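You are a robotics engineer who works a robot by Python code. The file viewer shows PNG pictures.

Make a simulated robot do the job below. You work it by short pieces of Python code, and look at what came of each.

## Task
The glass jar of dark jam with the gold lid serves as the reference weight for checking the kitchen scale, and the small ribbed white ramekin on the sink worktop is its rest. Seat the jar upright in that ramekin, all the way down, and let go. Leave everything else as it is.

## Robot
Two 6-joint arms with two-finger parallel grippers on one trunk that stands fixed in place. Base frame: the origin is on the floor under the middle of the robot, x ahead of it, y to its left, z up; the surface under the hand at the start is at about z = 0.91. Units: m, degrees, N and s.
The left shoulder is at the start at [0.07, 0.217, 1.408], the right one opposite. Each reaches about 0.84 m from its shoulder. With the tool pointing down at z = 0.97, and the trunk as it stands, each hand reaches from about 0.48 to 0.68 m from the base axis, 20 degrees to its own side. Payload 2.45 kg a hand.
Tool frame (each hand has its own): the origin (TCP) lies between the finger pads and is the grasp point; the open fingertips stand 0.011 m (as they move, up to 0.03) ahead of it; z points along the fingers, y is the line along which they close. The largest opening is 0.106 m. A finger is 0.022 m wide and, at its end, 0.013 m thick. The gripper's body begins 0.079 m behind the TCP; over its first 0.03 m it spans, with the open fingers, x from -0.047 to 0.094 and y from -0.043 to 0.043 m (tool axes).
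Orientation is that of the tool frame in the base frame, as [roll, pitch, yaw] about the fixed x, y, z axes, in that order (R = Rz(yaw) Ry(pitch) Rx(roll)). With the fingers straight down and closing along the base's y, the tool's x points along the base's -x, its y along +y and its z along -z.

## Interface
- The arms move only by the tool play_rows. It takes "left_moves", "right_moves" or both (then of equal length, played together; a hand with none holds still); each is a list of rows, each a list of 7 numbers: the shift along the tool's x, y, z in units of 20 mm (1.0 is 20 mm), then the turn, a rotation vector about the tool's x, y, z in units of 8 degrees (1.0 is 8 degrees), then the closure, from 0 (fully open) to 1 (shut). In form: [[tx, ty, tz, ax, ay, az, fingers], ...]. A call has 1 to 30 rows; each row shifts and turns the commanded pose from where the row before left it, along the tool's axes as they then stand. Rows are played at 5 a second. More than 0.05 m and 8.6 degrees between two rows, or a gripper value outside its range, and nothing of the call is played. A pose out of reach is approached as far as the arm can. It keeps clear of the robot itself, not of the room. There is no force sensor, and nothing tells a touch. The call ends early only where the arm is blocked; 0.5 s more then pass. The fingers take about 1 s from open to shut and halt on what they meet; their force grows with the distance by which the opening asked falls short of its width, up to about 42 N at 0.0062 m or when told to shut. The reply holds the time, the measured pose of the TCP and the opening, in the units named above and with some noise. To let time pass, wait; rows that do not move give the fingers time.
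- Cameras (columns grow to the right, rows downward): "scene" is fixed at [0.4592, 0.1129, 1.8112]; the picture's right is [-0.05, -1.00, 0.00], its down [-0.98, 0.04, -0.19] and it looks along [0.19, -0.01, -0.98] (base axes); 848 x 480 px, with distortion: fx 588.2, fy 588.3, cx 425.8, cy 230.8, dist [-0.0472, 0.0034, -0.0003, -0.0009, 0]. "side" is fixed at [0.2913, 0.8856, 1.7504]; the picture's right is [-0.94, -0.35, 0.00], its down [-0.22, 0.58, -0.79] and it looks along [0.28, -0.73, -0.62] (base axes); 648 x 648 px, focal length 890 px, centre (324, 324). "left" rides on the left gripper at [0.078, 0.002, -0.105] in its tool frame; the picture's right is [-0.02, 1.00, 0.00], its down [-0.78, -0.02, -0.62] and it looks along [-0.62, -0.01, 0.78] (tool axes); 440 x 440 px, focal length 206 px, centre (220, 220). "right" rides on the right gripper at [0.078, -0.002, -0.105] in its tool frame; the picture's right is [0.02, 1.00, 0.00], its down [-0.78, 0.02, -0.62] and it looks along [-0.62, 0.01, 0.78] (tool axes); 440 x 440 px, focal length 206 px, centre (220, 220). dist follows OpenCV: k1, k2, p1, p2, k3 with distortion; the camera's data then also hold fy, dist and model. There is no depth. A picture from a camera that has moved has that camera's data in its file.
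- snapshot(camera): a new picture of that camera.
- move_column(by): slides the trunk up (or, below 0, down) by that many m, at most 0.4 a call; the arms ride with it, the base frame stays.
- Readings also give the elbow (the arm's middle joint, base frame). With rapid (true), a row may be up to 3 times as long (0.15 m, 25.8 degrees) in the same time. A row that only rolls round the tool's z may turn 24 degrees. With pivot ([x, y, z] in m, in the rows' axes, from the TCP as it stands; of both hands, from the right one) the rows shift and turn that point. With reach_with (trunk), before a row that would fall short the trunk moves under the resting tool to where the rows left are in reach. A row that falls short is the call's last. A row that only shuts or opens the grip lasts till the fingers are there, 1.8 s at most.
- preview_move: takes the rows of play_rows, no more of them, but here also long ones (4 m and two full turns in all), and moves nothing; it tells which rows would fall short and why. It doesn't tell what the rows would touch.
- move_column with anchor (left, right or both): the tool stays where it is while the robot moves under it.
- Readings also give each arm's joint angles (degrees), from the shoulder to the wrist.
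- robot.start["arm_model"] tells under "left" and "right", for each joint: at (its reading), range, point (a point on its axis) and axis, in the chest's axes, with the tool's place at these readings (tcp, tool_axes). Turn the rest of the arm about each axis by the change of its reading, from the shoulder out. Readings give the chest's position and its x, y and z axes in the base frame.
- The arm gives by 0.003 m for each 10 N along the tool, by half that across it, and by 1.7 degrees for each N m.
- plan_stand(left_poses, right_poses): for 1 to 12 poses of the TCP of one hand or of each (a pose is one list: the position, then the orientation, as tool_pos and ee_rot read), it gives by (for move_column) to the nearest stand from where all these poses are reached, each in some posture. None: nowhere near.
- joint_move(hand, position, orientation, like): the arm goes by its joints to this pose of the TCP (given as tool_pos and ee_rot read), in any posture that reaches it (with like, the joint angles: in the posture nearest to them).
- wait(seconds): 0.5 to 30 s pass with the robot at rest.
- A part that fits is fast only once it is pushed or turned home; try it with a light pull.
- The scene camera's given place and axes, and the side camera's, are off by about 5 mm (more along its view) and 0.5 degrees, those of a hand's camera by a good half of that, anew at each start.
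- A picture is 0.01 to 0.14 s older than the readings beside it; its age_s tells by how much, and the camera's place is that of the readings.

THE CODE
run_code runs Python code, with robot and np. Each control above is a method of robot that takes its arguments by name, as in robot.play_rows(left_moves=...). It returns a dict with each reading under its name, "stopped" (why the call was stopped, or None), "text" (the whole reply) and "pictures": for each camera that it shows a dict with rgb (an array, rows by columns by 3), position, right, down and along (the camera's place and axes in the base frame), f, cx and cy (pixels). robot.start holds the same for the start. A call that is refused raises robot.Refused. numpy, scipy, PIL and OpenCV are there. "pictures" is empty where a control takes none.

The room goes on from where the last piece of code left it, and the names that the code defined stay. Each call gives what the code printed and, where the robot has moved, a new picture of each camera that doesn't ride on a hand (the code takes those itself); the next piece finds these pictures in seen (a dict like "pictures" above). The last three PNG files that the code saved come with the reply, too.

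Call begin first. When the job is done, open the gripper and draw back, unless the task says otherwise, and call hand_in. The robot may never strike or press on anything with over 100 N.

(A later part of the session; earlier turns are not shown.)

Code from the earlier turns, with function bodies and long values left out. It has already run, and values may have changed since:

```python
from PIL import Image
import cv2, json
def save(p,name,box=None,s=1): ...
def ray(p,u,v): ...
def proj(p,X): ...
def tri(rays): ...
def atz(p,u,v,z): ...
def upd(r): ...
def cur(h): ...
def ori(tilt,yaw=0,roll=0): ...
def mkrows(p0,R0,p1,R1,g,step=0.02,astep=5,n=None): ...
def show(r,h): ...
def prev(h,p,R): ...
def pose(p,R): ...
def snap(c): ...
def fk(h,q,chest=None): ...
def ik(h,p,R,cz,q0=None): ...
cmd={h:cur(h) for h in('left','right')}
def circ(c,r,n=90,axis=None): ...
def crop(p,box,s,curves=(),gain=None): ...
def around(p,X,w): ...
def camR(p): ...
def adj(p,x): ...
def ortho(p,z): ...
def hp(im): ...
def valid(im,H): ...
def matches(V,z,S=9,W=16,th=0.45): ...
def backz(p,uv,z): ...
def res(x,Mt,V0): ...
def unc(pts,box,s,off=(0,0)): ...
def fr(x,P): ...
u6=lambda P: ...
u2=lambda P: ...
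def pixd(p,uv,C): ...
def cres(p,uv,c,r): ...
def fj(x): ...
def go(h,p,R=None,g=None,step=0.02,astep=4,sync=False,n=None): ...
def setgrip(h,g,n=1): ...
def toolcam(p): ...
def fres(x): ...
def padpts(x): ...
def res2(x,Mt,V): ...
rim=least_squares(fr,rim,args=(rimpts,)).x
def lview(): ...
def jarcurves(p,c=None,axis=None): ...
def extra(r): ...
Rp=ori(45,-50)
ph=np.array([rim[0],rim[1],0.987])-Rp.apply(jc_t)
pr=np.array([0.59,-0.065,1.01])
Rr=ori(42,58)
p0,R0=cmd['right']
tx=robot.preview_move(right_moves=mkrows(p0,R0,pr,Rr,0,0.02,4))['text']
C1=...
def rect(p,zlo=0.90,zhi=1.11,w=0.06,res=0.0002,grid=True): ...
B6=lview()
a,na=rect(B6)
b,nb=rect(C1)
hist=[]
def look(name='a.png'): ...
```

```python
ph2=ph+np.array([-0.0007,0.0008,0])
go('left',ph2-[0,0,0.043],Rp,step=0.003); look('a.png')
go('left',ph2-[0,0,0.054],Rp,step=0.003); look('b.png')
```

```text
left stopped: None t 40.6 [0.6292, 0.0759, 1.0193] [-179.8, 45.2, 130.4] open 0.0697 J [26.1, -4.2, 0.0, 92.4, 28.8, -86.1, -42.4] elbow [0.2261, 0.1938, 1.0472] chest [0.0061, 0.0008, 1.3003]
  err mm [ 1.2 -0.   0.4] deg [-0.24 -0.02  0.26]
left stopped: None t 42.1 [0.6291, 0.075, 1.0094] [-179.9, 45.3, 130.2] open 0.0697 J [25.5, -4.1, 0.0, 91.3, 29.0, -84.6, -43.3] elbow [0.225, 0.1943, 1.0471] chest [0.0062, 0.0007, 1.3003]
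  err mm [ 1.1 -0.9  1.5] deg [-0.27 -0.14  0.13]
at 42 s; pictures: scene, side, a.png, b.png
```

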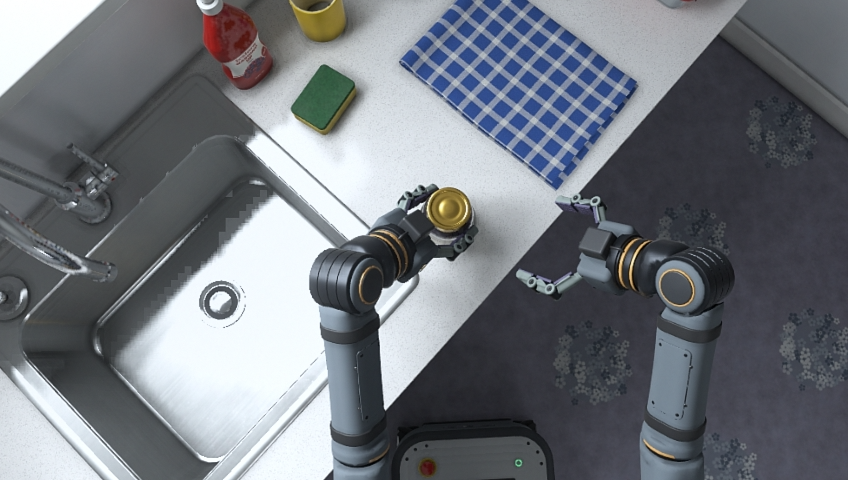

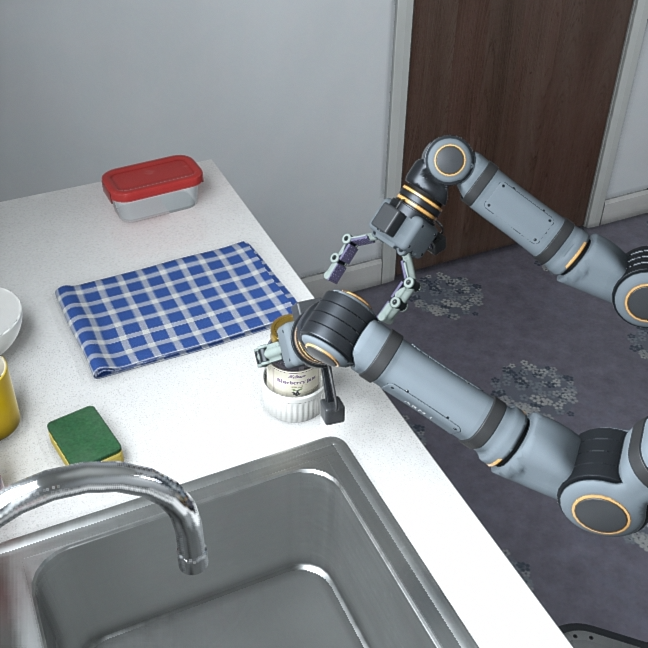

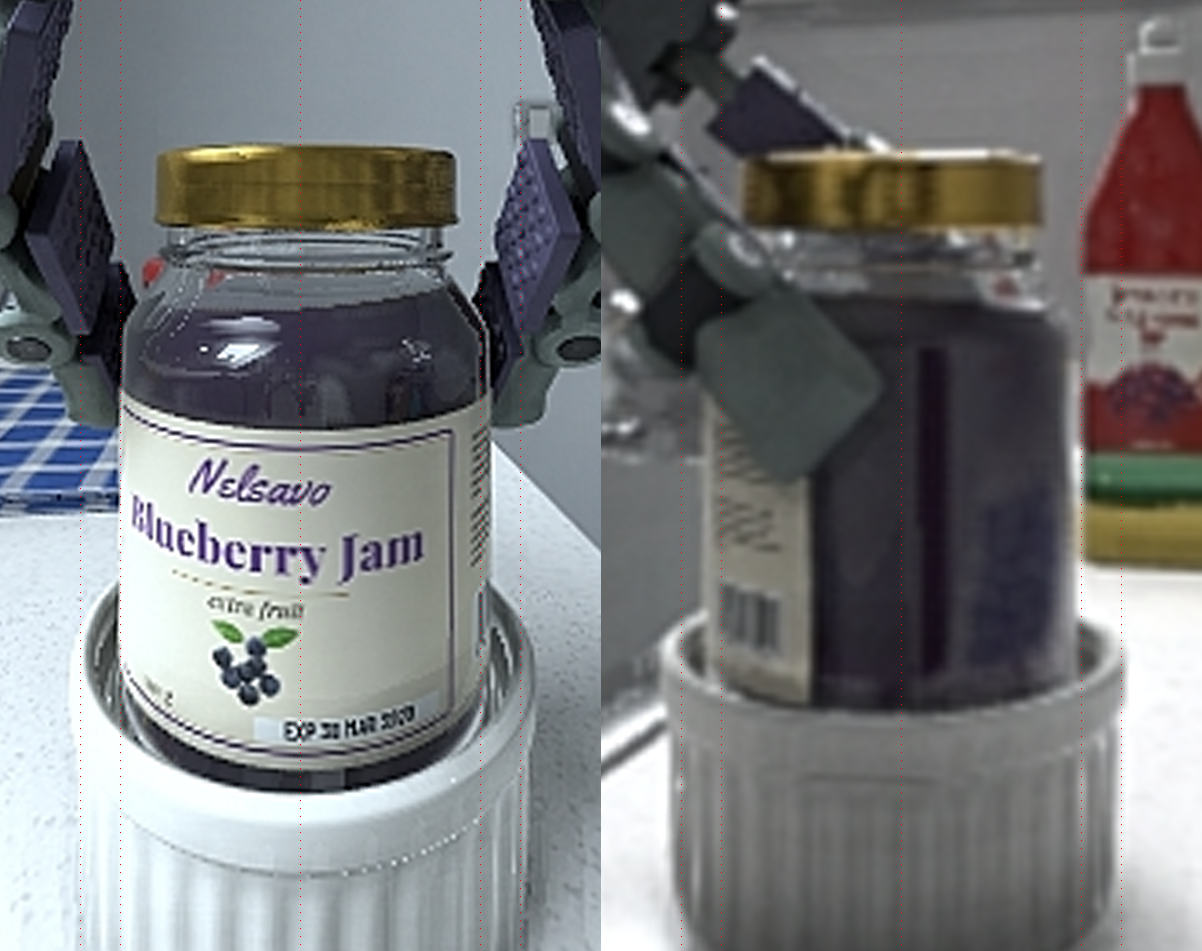

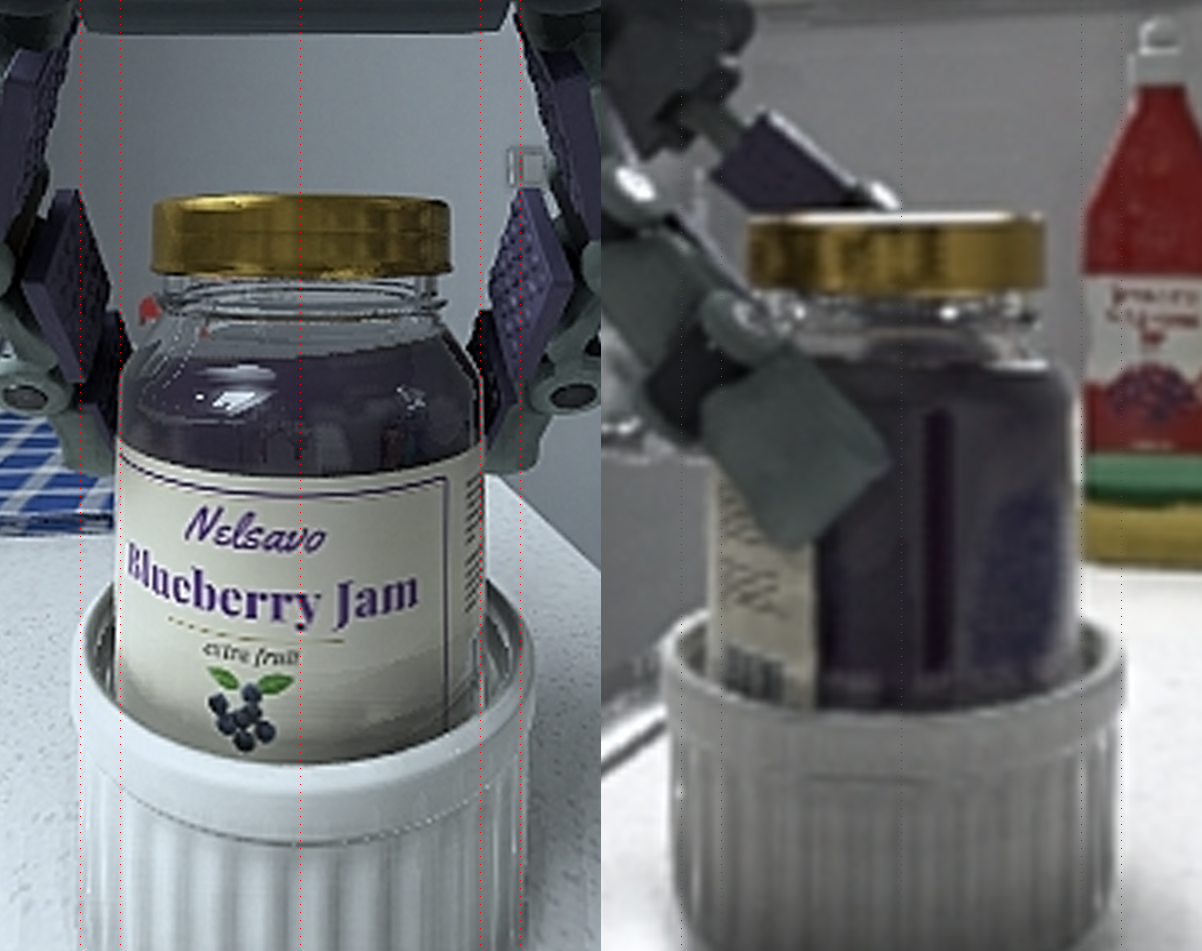

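```python
def gray(im): return cv2.cvtColor(np.ascontiguousarray(im),cv2.COLOR_RGB2GRAY).astype(np.float32)
def shift(a,b,box,S):
    x0,y0,x1,y1=box
    c=cv2.matchTemplate(b[y0-S:y1+S,x0-S:x1+S],a[y0:y1,x0:x1],cv2.TM_CCOEFF_NORMED)
    i,j=np.unravel_index(c.argmax(),c.shape)
    if i in(0,2*S) or j in(0,2*S): return np.array([j-S,i-S,c.max()])
    di=.5*(c[i-1,j]-c[i+1,j])/(c[i-1,j]-2*c[i,j]+c[i+1,j]); dj=.5*(c[i,j-1]-c[i,j+1])/(c[i,j-1]-2*c[i,j]+c[i,j+1])
    return np.array([j-S+dj,i-S+di,c.max()])
Cref=hist[-1][2]; Lref=hist[-1][1]
def rr(c):
    q=dict(Cref); q['rgb']=c['rgb']; return rect(q,0.89,1.08,grid=False)[0]
def gold(im): f=im.astype(np.float32); return (f[...,0]+f[...,1])/2-f[...,2]
def meas():
    _,l,c=hist[-1]; a,b=rr(Cref),rr(c)
    lid=shift(gold(a),gold(b),(130,190,470,320),110)[:2]*0.2
    ram=shift(gray(a),gray(b),(45,720,555,900),25)[:2]*0.2
    ih=shift(gray(Lref['rgb']),gray(l['rgb']),(180,130,260,185),14)
    il=shift(gold(Lref['rgb']),gold(l['rgb']),(170,225,275,265),14)
    print('   lid shift mm',lid.round(2),'ramekin',ram.round(2),'in-hand px',ih.round(2),il.round(2))
    return lid,ram,ih
ph2=ph2+np.array([-0.0005,-0.0004,0])
last=0
for d in (0.057,0.060,0.063,0.066):
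    go('left',ph2-[0,0,d],Rp,step=0.0015); look('a.png'); lid_,ram_,ih_=meas()
    if abs(ih_[1])>0.8 or np.abs(ram_).max()>1.5: break
```

```text
left stopped: None t 42.9 [0.6289, 0.0764, 1.007] [-179.7, 45.3, 130.4] open 0.0697 J [25.1, -4.1, 0.0, 91.4, 29.0, -84.4, -43.5] elbow [0.2244, 0.195, 1.0405] chest [0.0062, 0.0007, 1.3003]
  err mm [1.4 0.9 2.1] deg [-0.37 -0.03  0.19]
   lid shift mm [-1.24  2.65] ramekin [-0.02  0.01] in-hand px [0.01 0.01 1.  ] [-0.    0.01  1.  ]
left stopped: None t 43.8 [0.6291, 0.0764, 1.0021] [-179.7, 45.3, 130.4] open 0.0697 J [24.9, -4.1, 0.0, 91.0, 29.1, -83.8, -43.8] elbow [0.2221, 0.1938, 1.0421] chest [0.0061, 0.0007, 1.3003]
  err mm [1.6 0.9 0.2] deg [-0.37 -0.03  0.19]
   lid shift mm [-0.45  5.9 ] ramekin [0.06 0.1 ] in-hand px [0.01 0.01 1.  ] [0.03 0.02 1.  ]
left stopped: None t 44.7 [0.6292, 0.0756, 0.9998] [-179.7, 45.3, 130.4] open 0.0697 J [24.6, -4.1, 0.0, 90.8, 29.1, -83.5, -44.0] elbow [0.2216, 0.1983, 1.0427] chest [0.0061, 0.0007, 1.3003]
  err mm [1.7 0.1 0.9] deg [-0.37 -0.03  0.19]
   lid shift mm [-1.17 10.22] ramekin [0.01 0.07] in-hand px [0.01 0.02 0.99] [0.01 0.02 1.  ]
left stopped: None t 45.4 [0.6295, 0.0758, 0.9974] [-179.7, 45.3, 130.4] open 0.0697 J [24.5, -4.1, 0.0, 90.6, 29.1, -83.1, -44.2] elbow [0.2191, 0.1951, 1.0411] chest [0.0061, 0.0007, 1.3003]
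  err mm [2.  0.3 1.5] deg [-0.37 -0.03  0.19]
   lid shift mm [-0.93 12.87] ramekin [-0.02  0.01] in-hand px [0.01 0.02 0.98] [-0.05  0.03  0.99]
at 45 s; pictures: scene, side, a.png
```

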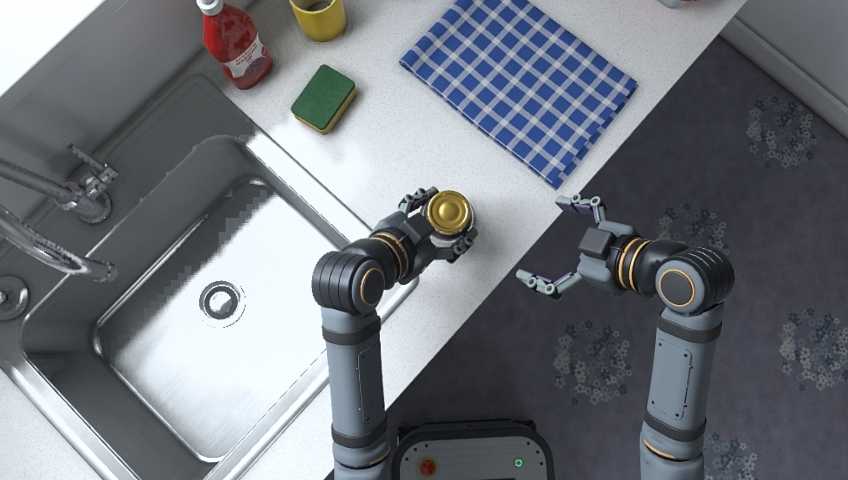

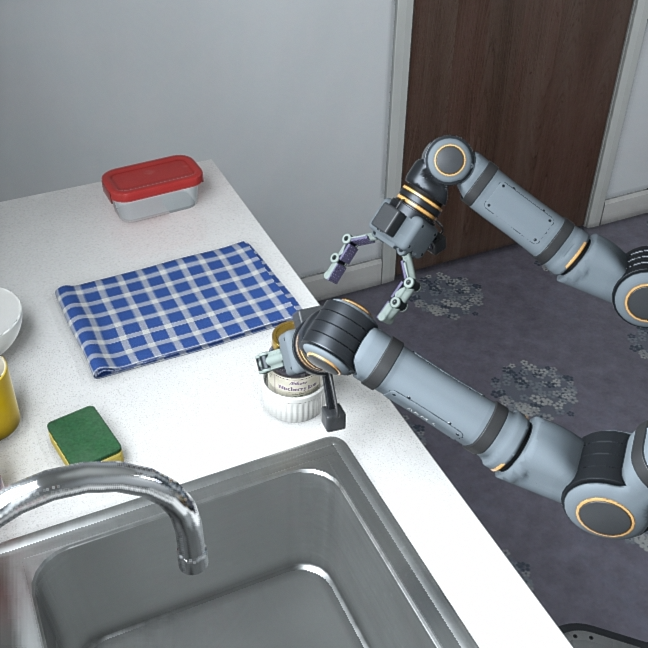

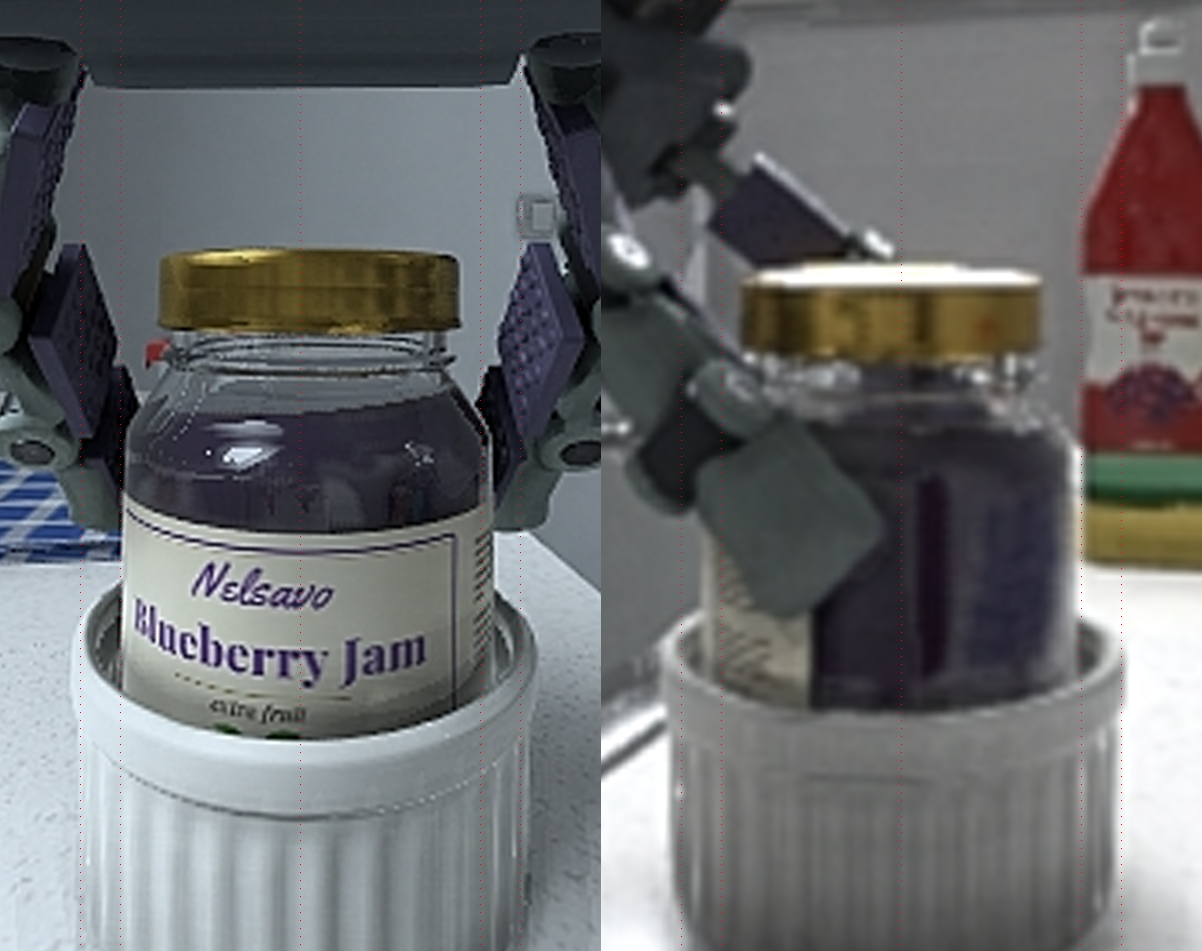

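```python
def meas():
    _,l,c=hist[-1]; a,b=rr(Cref),rr(c)
    lid=shift(gold(a),gold(b),(130,190,470,320),125)[:2]*0.2
    ram=shift(gray(a),gray(b),(45,720,555,900),25)[:2]*0.2
    ih=shift(gray(Lref['rgb']),gray(l['rgb']),(180,145,260,185),14)
    il=shift(gold(Lref['rgb']),gold(l['rgb']),(170,225,275,265),14)
    print('   lid shift mm',lid.round(2),'ramekin',ram.round(2),'in-hand px',ih.round(2),il.round(2))
    return lid,ram,ih
last=lid_[1]
for d in (0.068,0.070,0.072,0.074):
    go('left',ph2-[0,0,d],Rp,step=0.001); look('a.png'); lid_,ram_,ih_=meas()
    if abs(ih_[1])>0.5 or np.abs(ram_).max()>1.5 or lid_[1]-last<0.5: break
    last=lid_[1]
print(d)
```

```text
left stopped: None t 46.2 [0.6283, 0.0755, 0.995] [-179.7, 45.3, 130.4] open 0.0697 J [24.4, -4.1, 0.0, 90.4, 29.1, -82.9, -44.4] elbow [0.2191, 0.1951, 1.0411] chest [0.006, 0.0007, 1.3003]
  err mm [ 0.8 -0.   1.1] deg [-0.37 -0.03  0.19]
   lid shift mm [-0.63 14.76] ramekin [0.03 0.11] in-hand px [0.02 0.02 1.  ] [-0.03  0.03  0.99]
left stopped: None t 47.1 [0.6272, 0.0754, 0.9938] [-180.0, 45.5, 130.2] open 0.0697 J [24.2, -4.1, 0.0, 90.3, 29.1, -82.6, -44.5] elbow [0.2176, 0.1931, 1.042] chest [0.0054, 0.0002, 1.2995]
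  err mm [-0.3 -0.1  1.9] deg [-0.38 -0.32  0.2 ]
   lid shift mm [-0.79 16.23] ramekin [0.07 0.17] in-hand px [0.02 0.02 0.99] [-0.01  0.03  0.99]
left stopped: None t 47.5 [0.6271, 0.0754, 0.9938] [-180.0, 45.5, 130.2] open 0.0697 J [24.1, -4.1, 0.0, 90.3, 29.2, -82.5, -44.6] elbow [0.2193, 0.196, 1.0443] chest [0.0051, 0.0001, 1.2995]
  err mm [-0.4 -0.1  3.9] deg [-0.38 -0.32  0.2 ]
   lid shift mm [-0.98 16.33] ramekin [0.17 0.12] in-hand px [0.02 0.03 0.99] [-0.02  0.03  0.99]
0.072
at 48 s; pictures: scene, side, a.png
```

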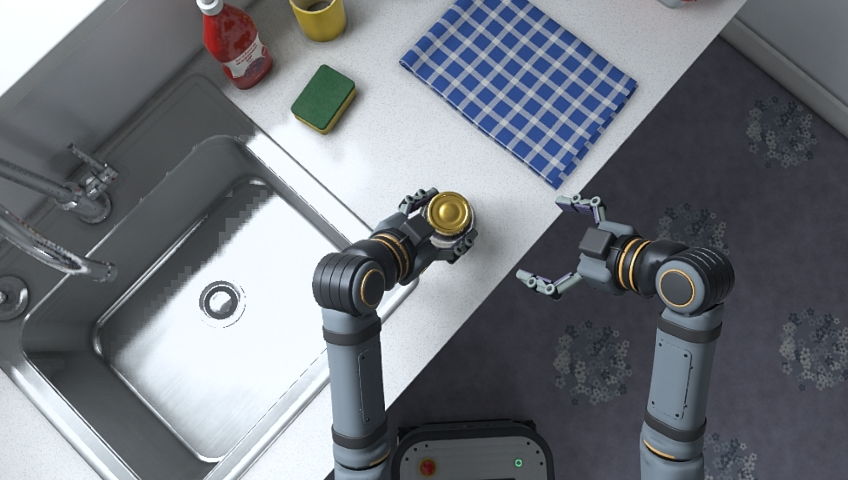

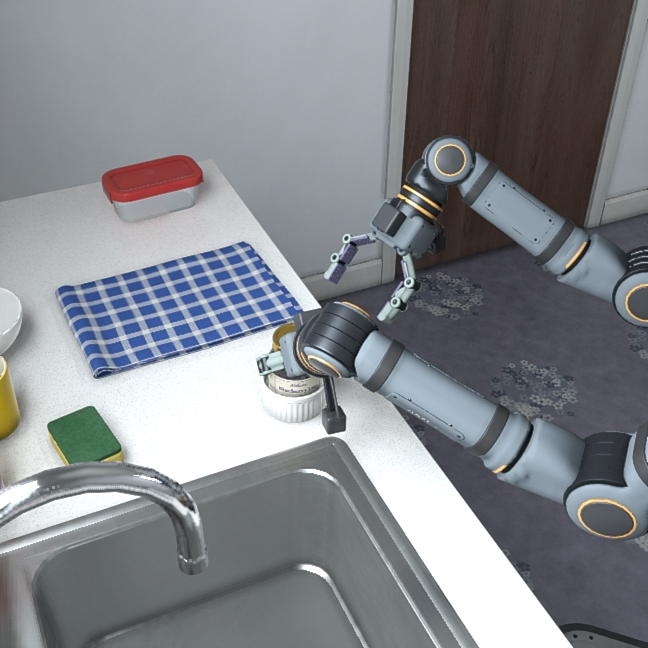

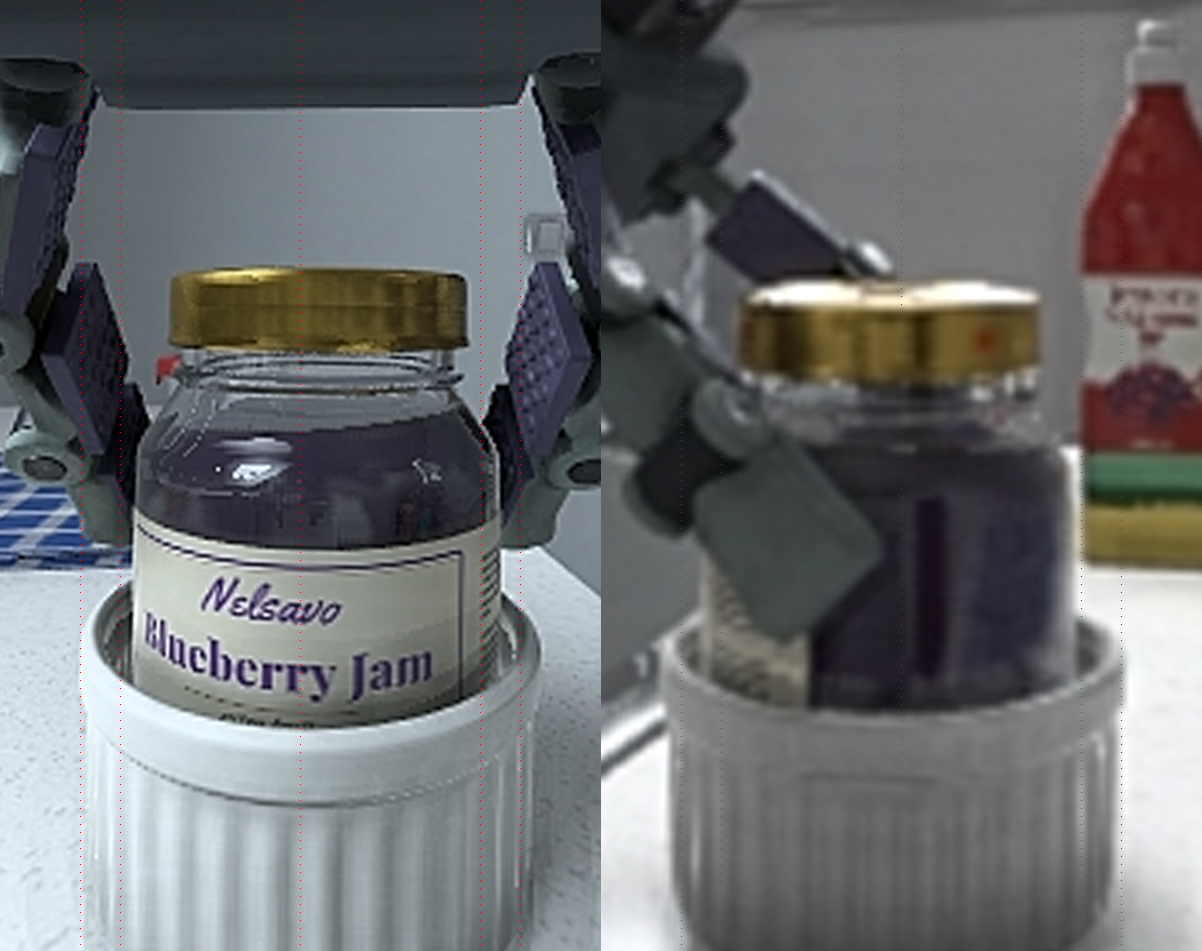

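```python
go('left',ph2-[0,0,0.0705],Rp,step=0.001)
setgrip('left',0.33); setgrip('left',0.27)
look('a.png'); meas()
setgrip('left',0.0)
upd(robot.wait(seconds=0.5))
look('b.png'); meas()
```

```text
left stopped: None t 48.1 [0.6272, 0.0754, 0.9938] [-179.9, 45.4, 130.4] open 0.0697 J [24.3, -4.1, 0.0, 90.1, 29.2, -82.5, -44.5] elbow [0.2175, 0.1961, 1.0426] chest [0.0037, 0.0004, 1.3005]
  err mm [-0.3 -0.1  2.4] deg [-0.35 -0.2   0.33]
left stopped: None t 49.7 [0.6285, 0.0752, 0.9919] [-180.0, 45.5, 130.2] open 0.0713 J [24.1, -4.0, 0.0, 90.1, 29.3, -82.2, -44.8] elbow [0.2171, 0.1959, 1.0404] chest [0.0038, 0.0004, 1.3005]
left stopped: None t 50.3 [0.6286, 0.0752, 0.9918] [-179.9, 45.5, 130.3] open 0.0777 J [24.2, -4.0, 0.0, 90.0, 29.3, -82.2, -44.7] elbow [0.2171, 0.1959, 1.0404] chest [0.0039, 0.0004, 1.3005]
   lid shift mm [-0.51 17.22] ramekin [0.27 0.26] in-hand px [-0.2   3.06  0.94] [0.03 2.83 0.99]
left stopped: None t 51.1 [0.6288, 0.0754, 0.9917] [-179.9, 45.4, 130.3] open 0.1061 J [24.2, -4.0, 0.0, 89.9, 29.3, -82.2, -44.7] elbow [0.2187, 0.1972, 1.0409] chest [0.0038, 0.0004, 1.3005]
   lid shift mm [-0.41 17.18] ramekin [0.29 0.28] in-hand px [-0.75  3.29  0.89] [-0.36  2.91  0.98]
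at 52 s; pictures: scene, side, a.png, b.png
```

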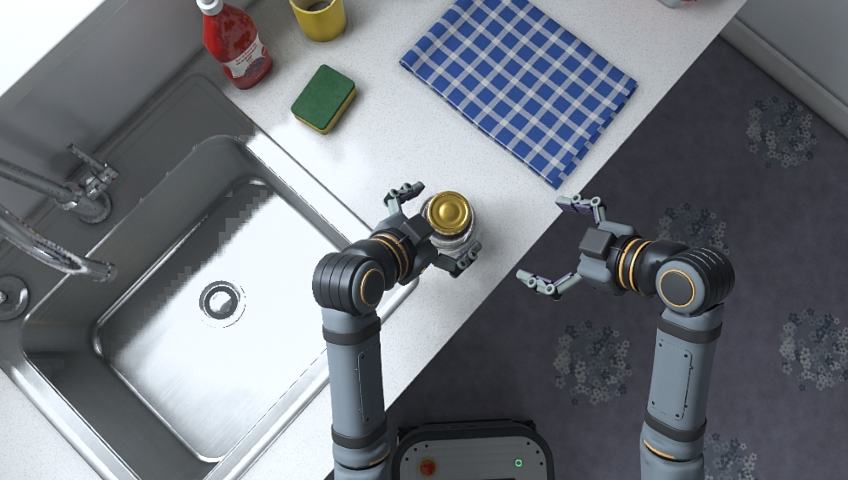

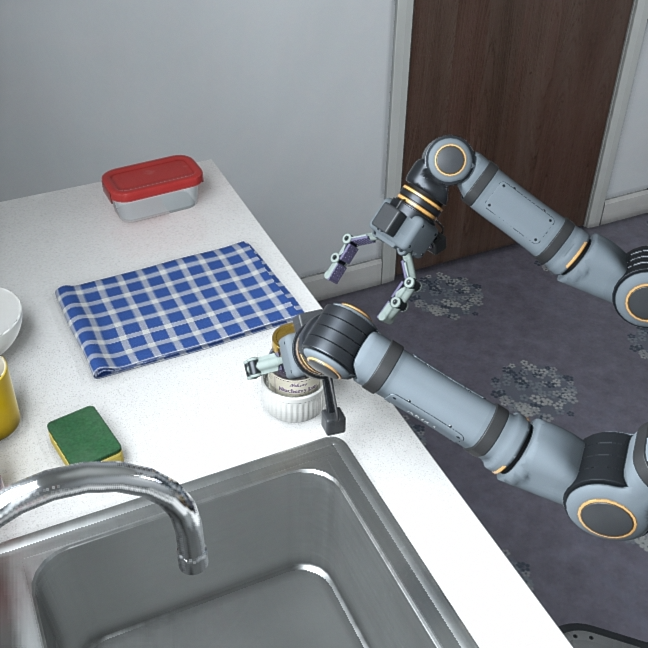

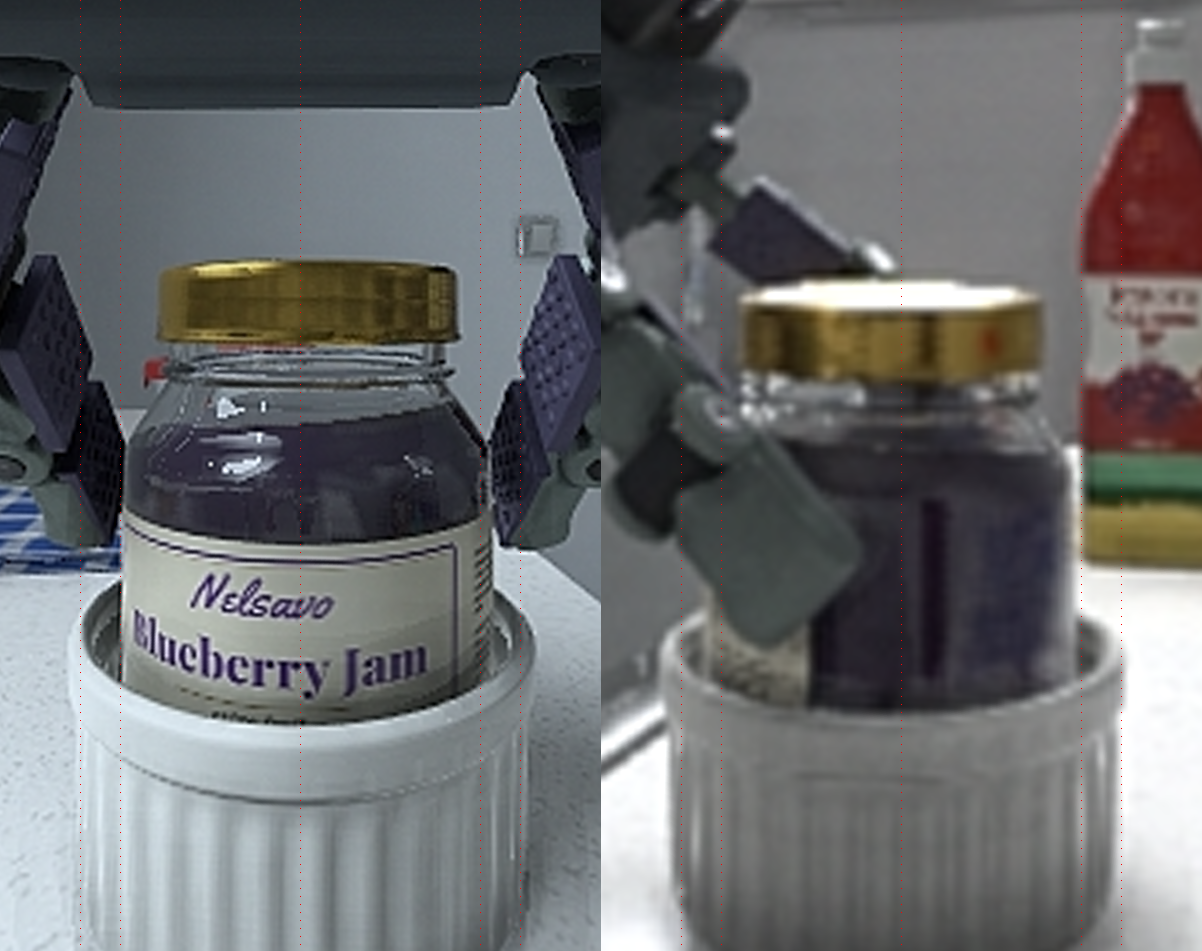

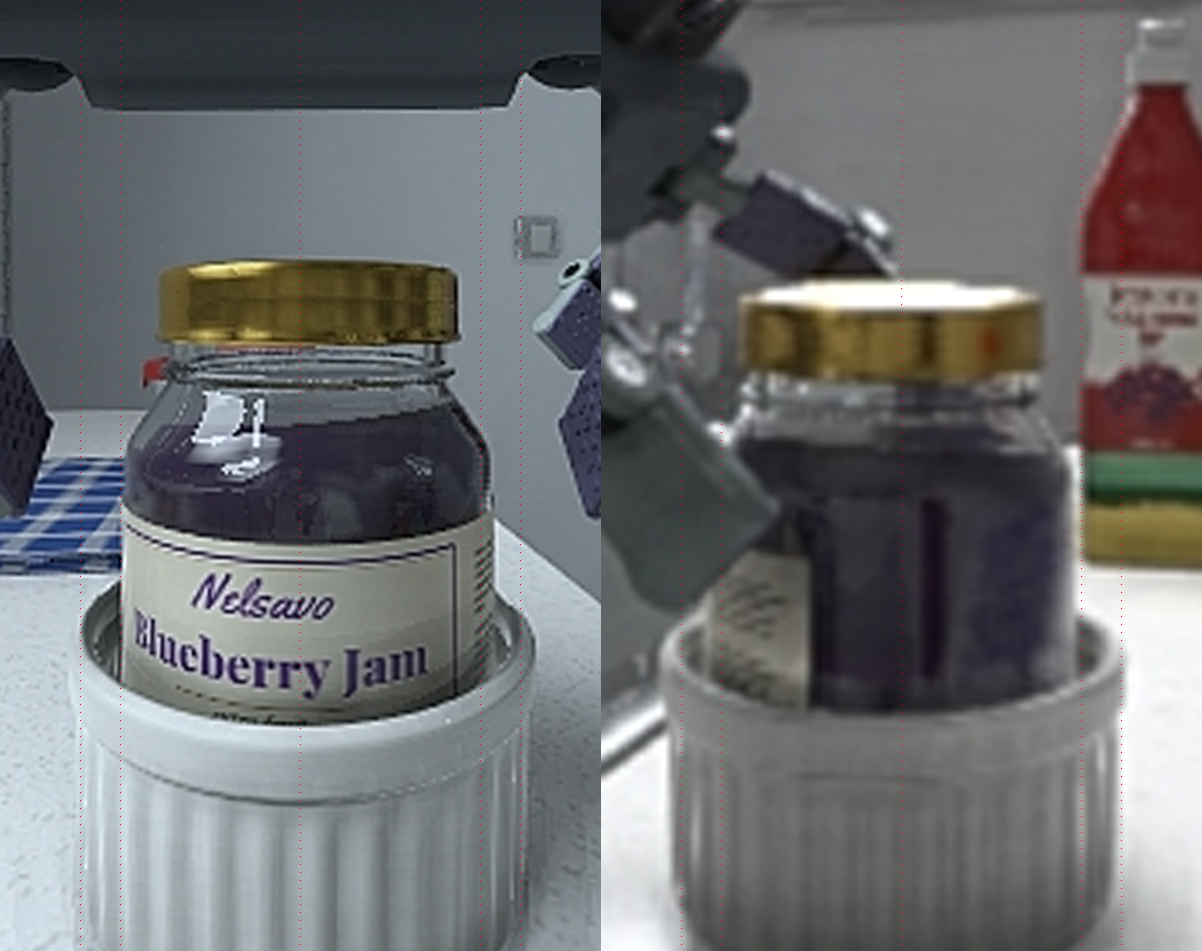

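```python
p=cmd['left'][0]
prev('left',p+[-0.005,0.02,0.10],Rp)
go('left',p+[-0.005,0.008,0.045],Rp,step=0.01)
go('left',p+[-0.005,0.02,0.10],Rp,step=0.015)
F1=lview(); F2=snap('right')
b=around(F1,[rim[0],rim[1],0.975],95)
Image.fromarray(rect(F2,0.89,1.08)[0]).save('a.png')
go('left',[0.63,0.22,1.15],ori(30,-20))
go('right',[0.61,-0.19,1.12],ori(30,25))
r=upd(robot.wait(seconds=2))
F3=lview(); save(F3,'b.png',None,2)
S1=snap('scene'); S2=snap('side')
Image.fromarray(np.hstack([crop(S1,(390,160,510,280),6),crop(S2,(235,310,355,430),6)])).save('c.png')
```

```text
every row is in reach
left stopped: None t 53.1 [0.6252, 0.0832, 1.0366] [-179.9, 45.4, 130.3] open 0.1061 J [26.6, -2.9, 0.0, 94.8, 30.1, -88.5, -40.9] elbow [0.2284, 0.2042, 1.0486] chest [0.0038, 0.0005, 1.3005]
  err mm [ 2.7 -0.3  0.2] deg [-0.35 -0.2   0.23]
left stopped: None t 54.5 [0.6212, 0.0961, 1.092] [-179.9, 45.4, 130.3] open 0.1061 J [31.8, -0.7, 0.0, 97.9, 32.4, -95.4, -36.3] elbow [0.2537, 0.2122, 1.0633] chest [0.0039, 0.0006, 1.3005]
  err mm [-1.3  0.6  0.6] deg [-0.35 -0.2   0.23]
left stopped: None t 56.7 [0.6299, 0.22, 1.1506] [-179.9, 30.4, 160.3] open 0.1061 J [43.9, 8.2, 0.0, 96.9, 19.3, -111.1, -12.2] elbow [0.2953, 0.258, 1.1092] chest [0.0044, 0.0003, 1.2996]
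  err mm [-0.1  0.   0.6] deg [-0.22 -0.35  0.25]
right stopped: None t 59.0 [0.6096, -0.19, 1.1208] [179.4, 30.3, -155.1] open 0.1059 J [37.7, 4.6, 0.0, 102.0, 18.6, -110.9, -15.8] elbow [0.2762, -0.2407, 1.0844] chest [0.0046, -0.0005, 1.2986]
  err mm [-0.4  0.   0.8] deg [ 0.6  -0.05  0.2 ]
at 61 s; pictures: scene, side, a.png, b.png, c.png
```

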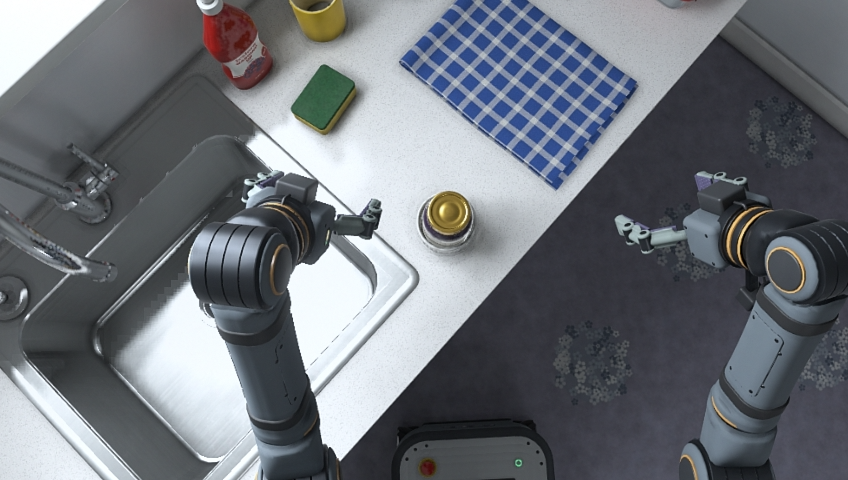

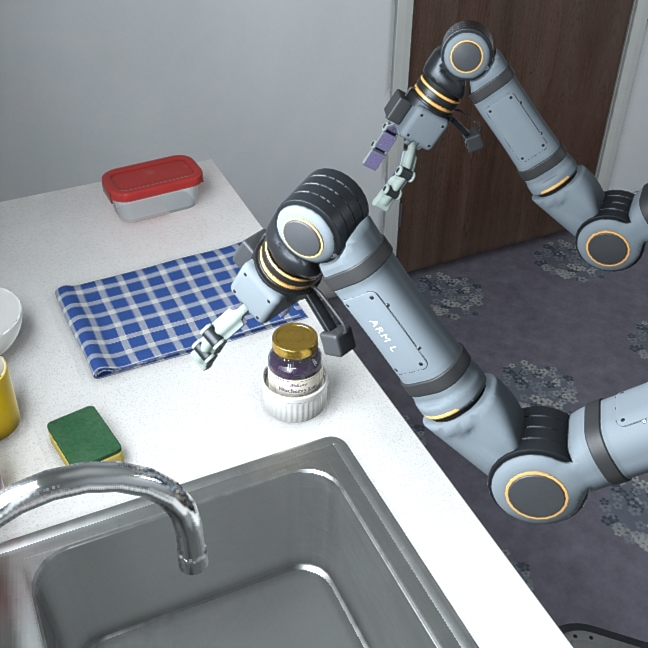

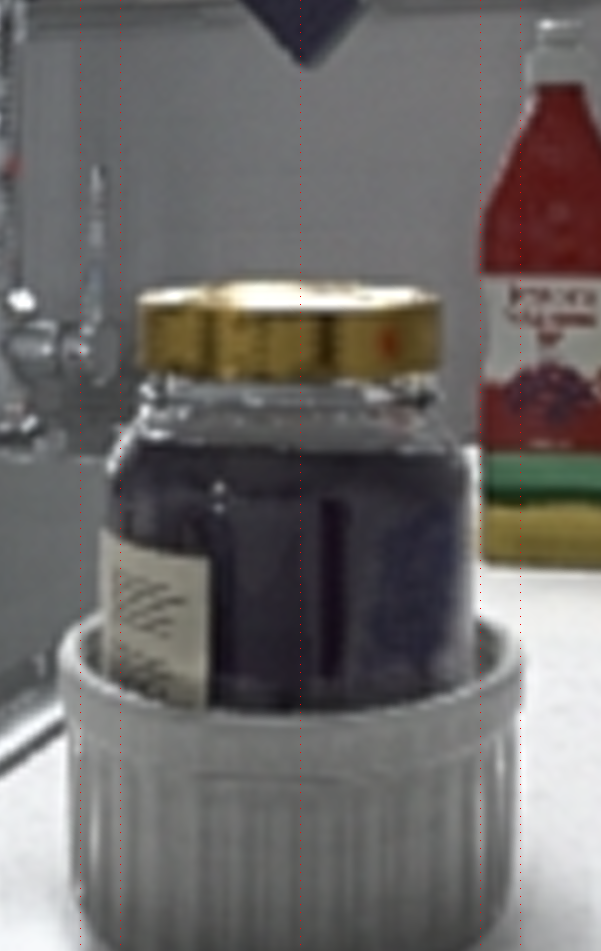

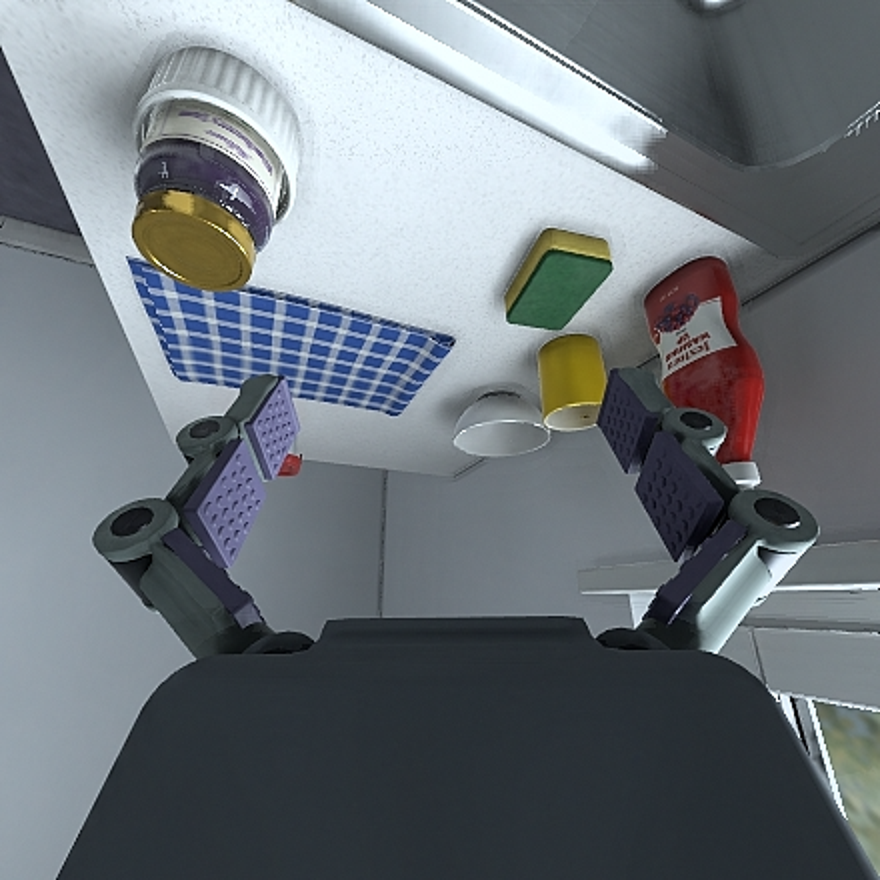

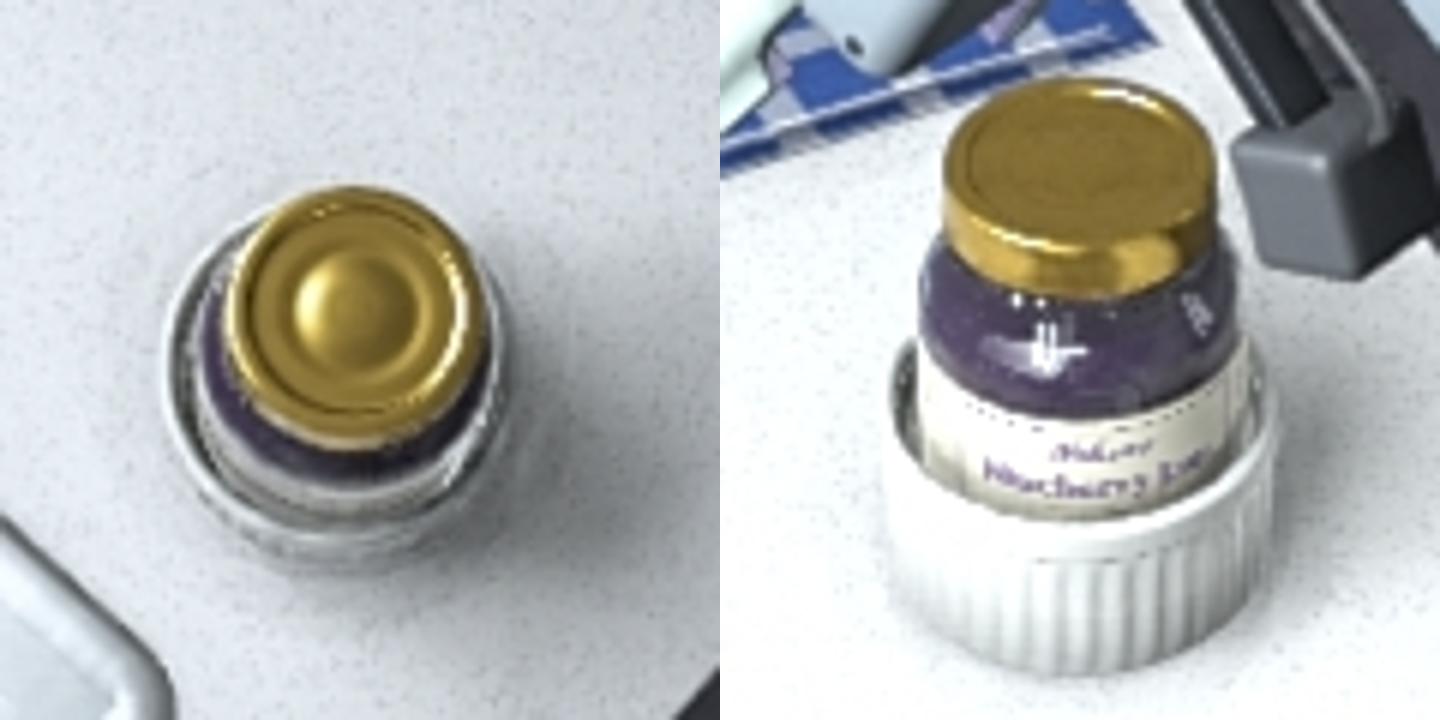

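Request:
hand_in()

```text
Handed in.
```

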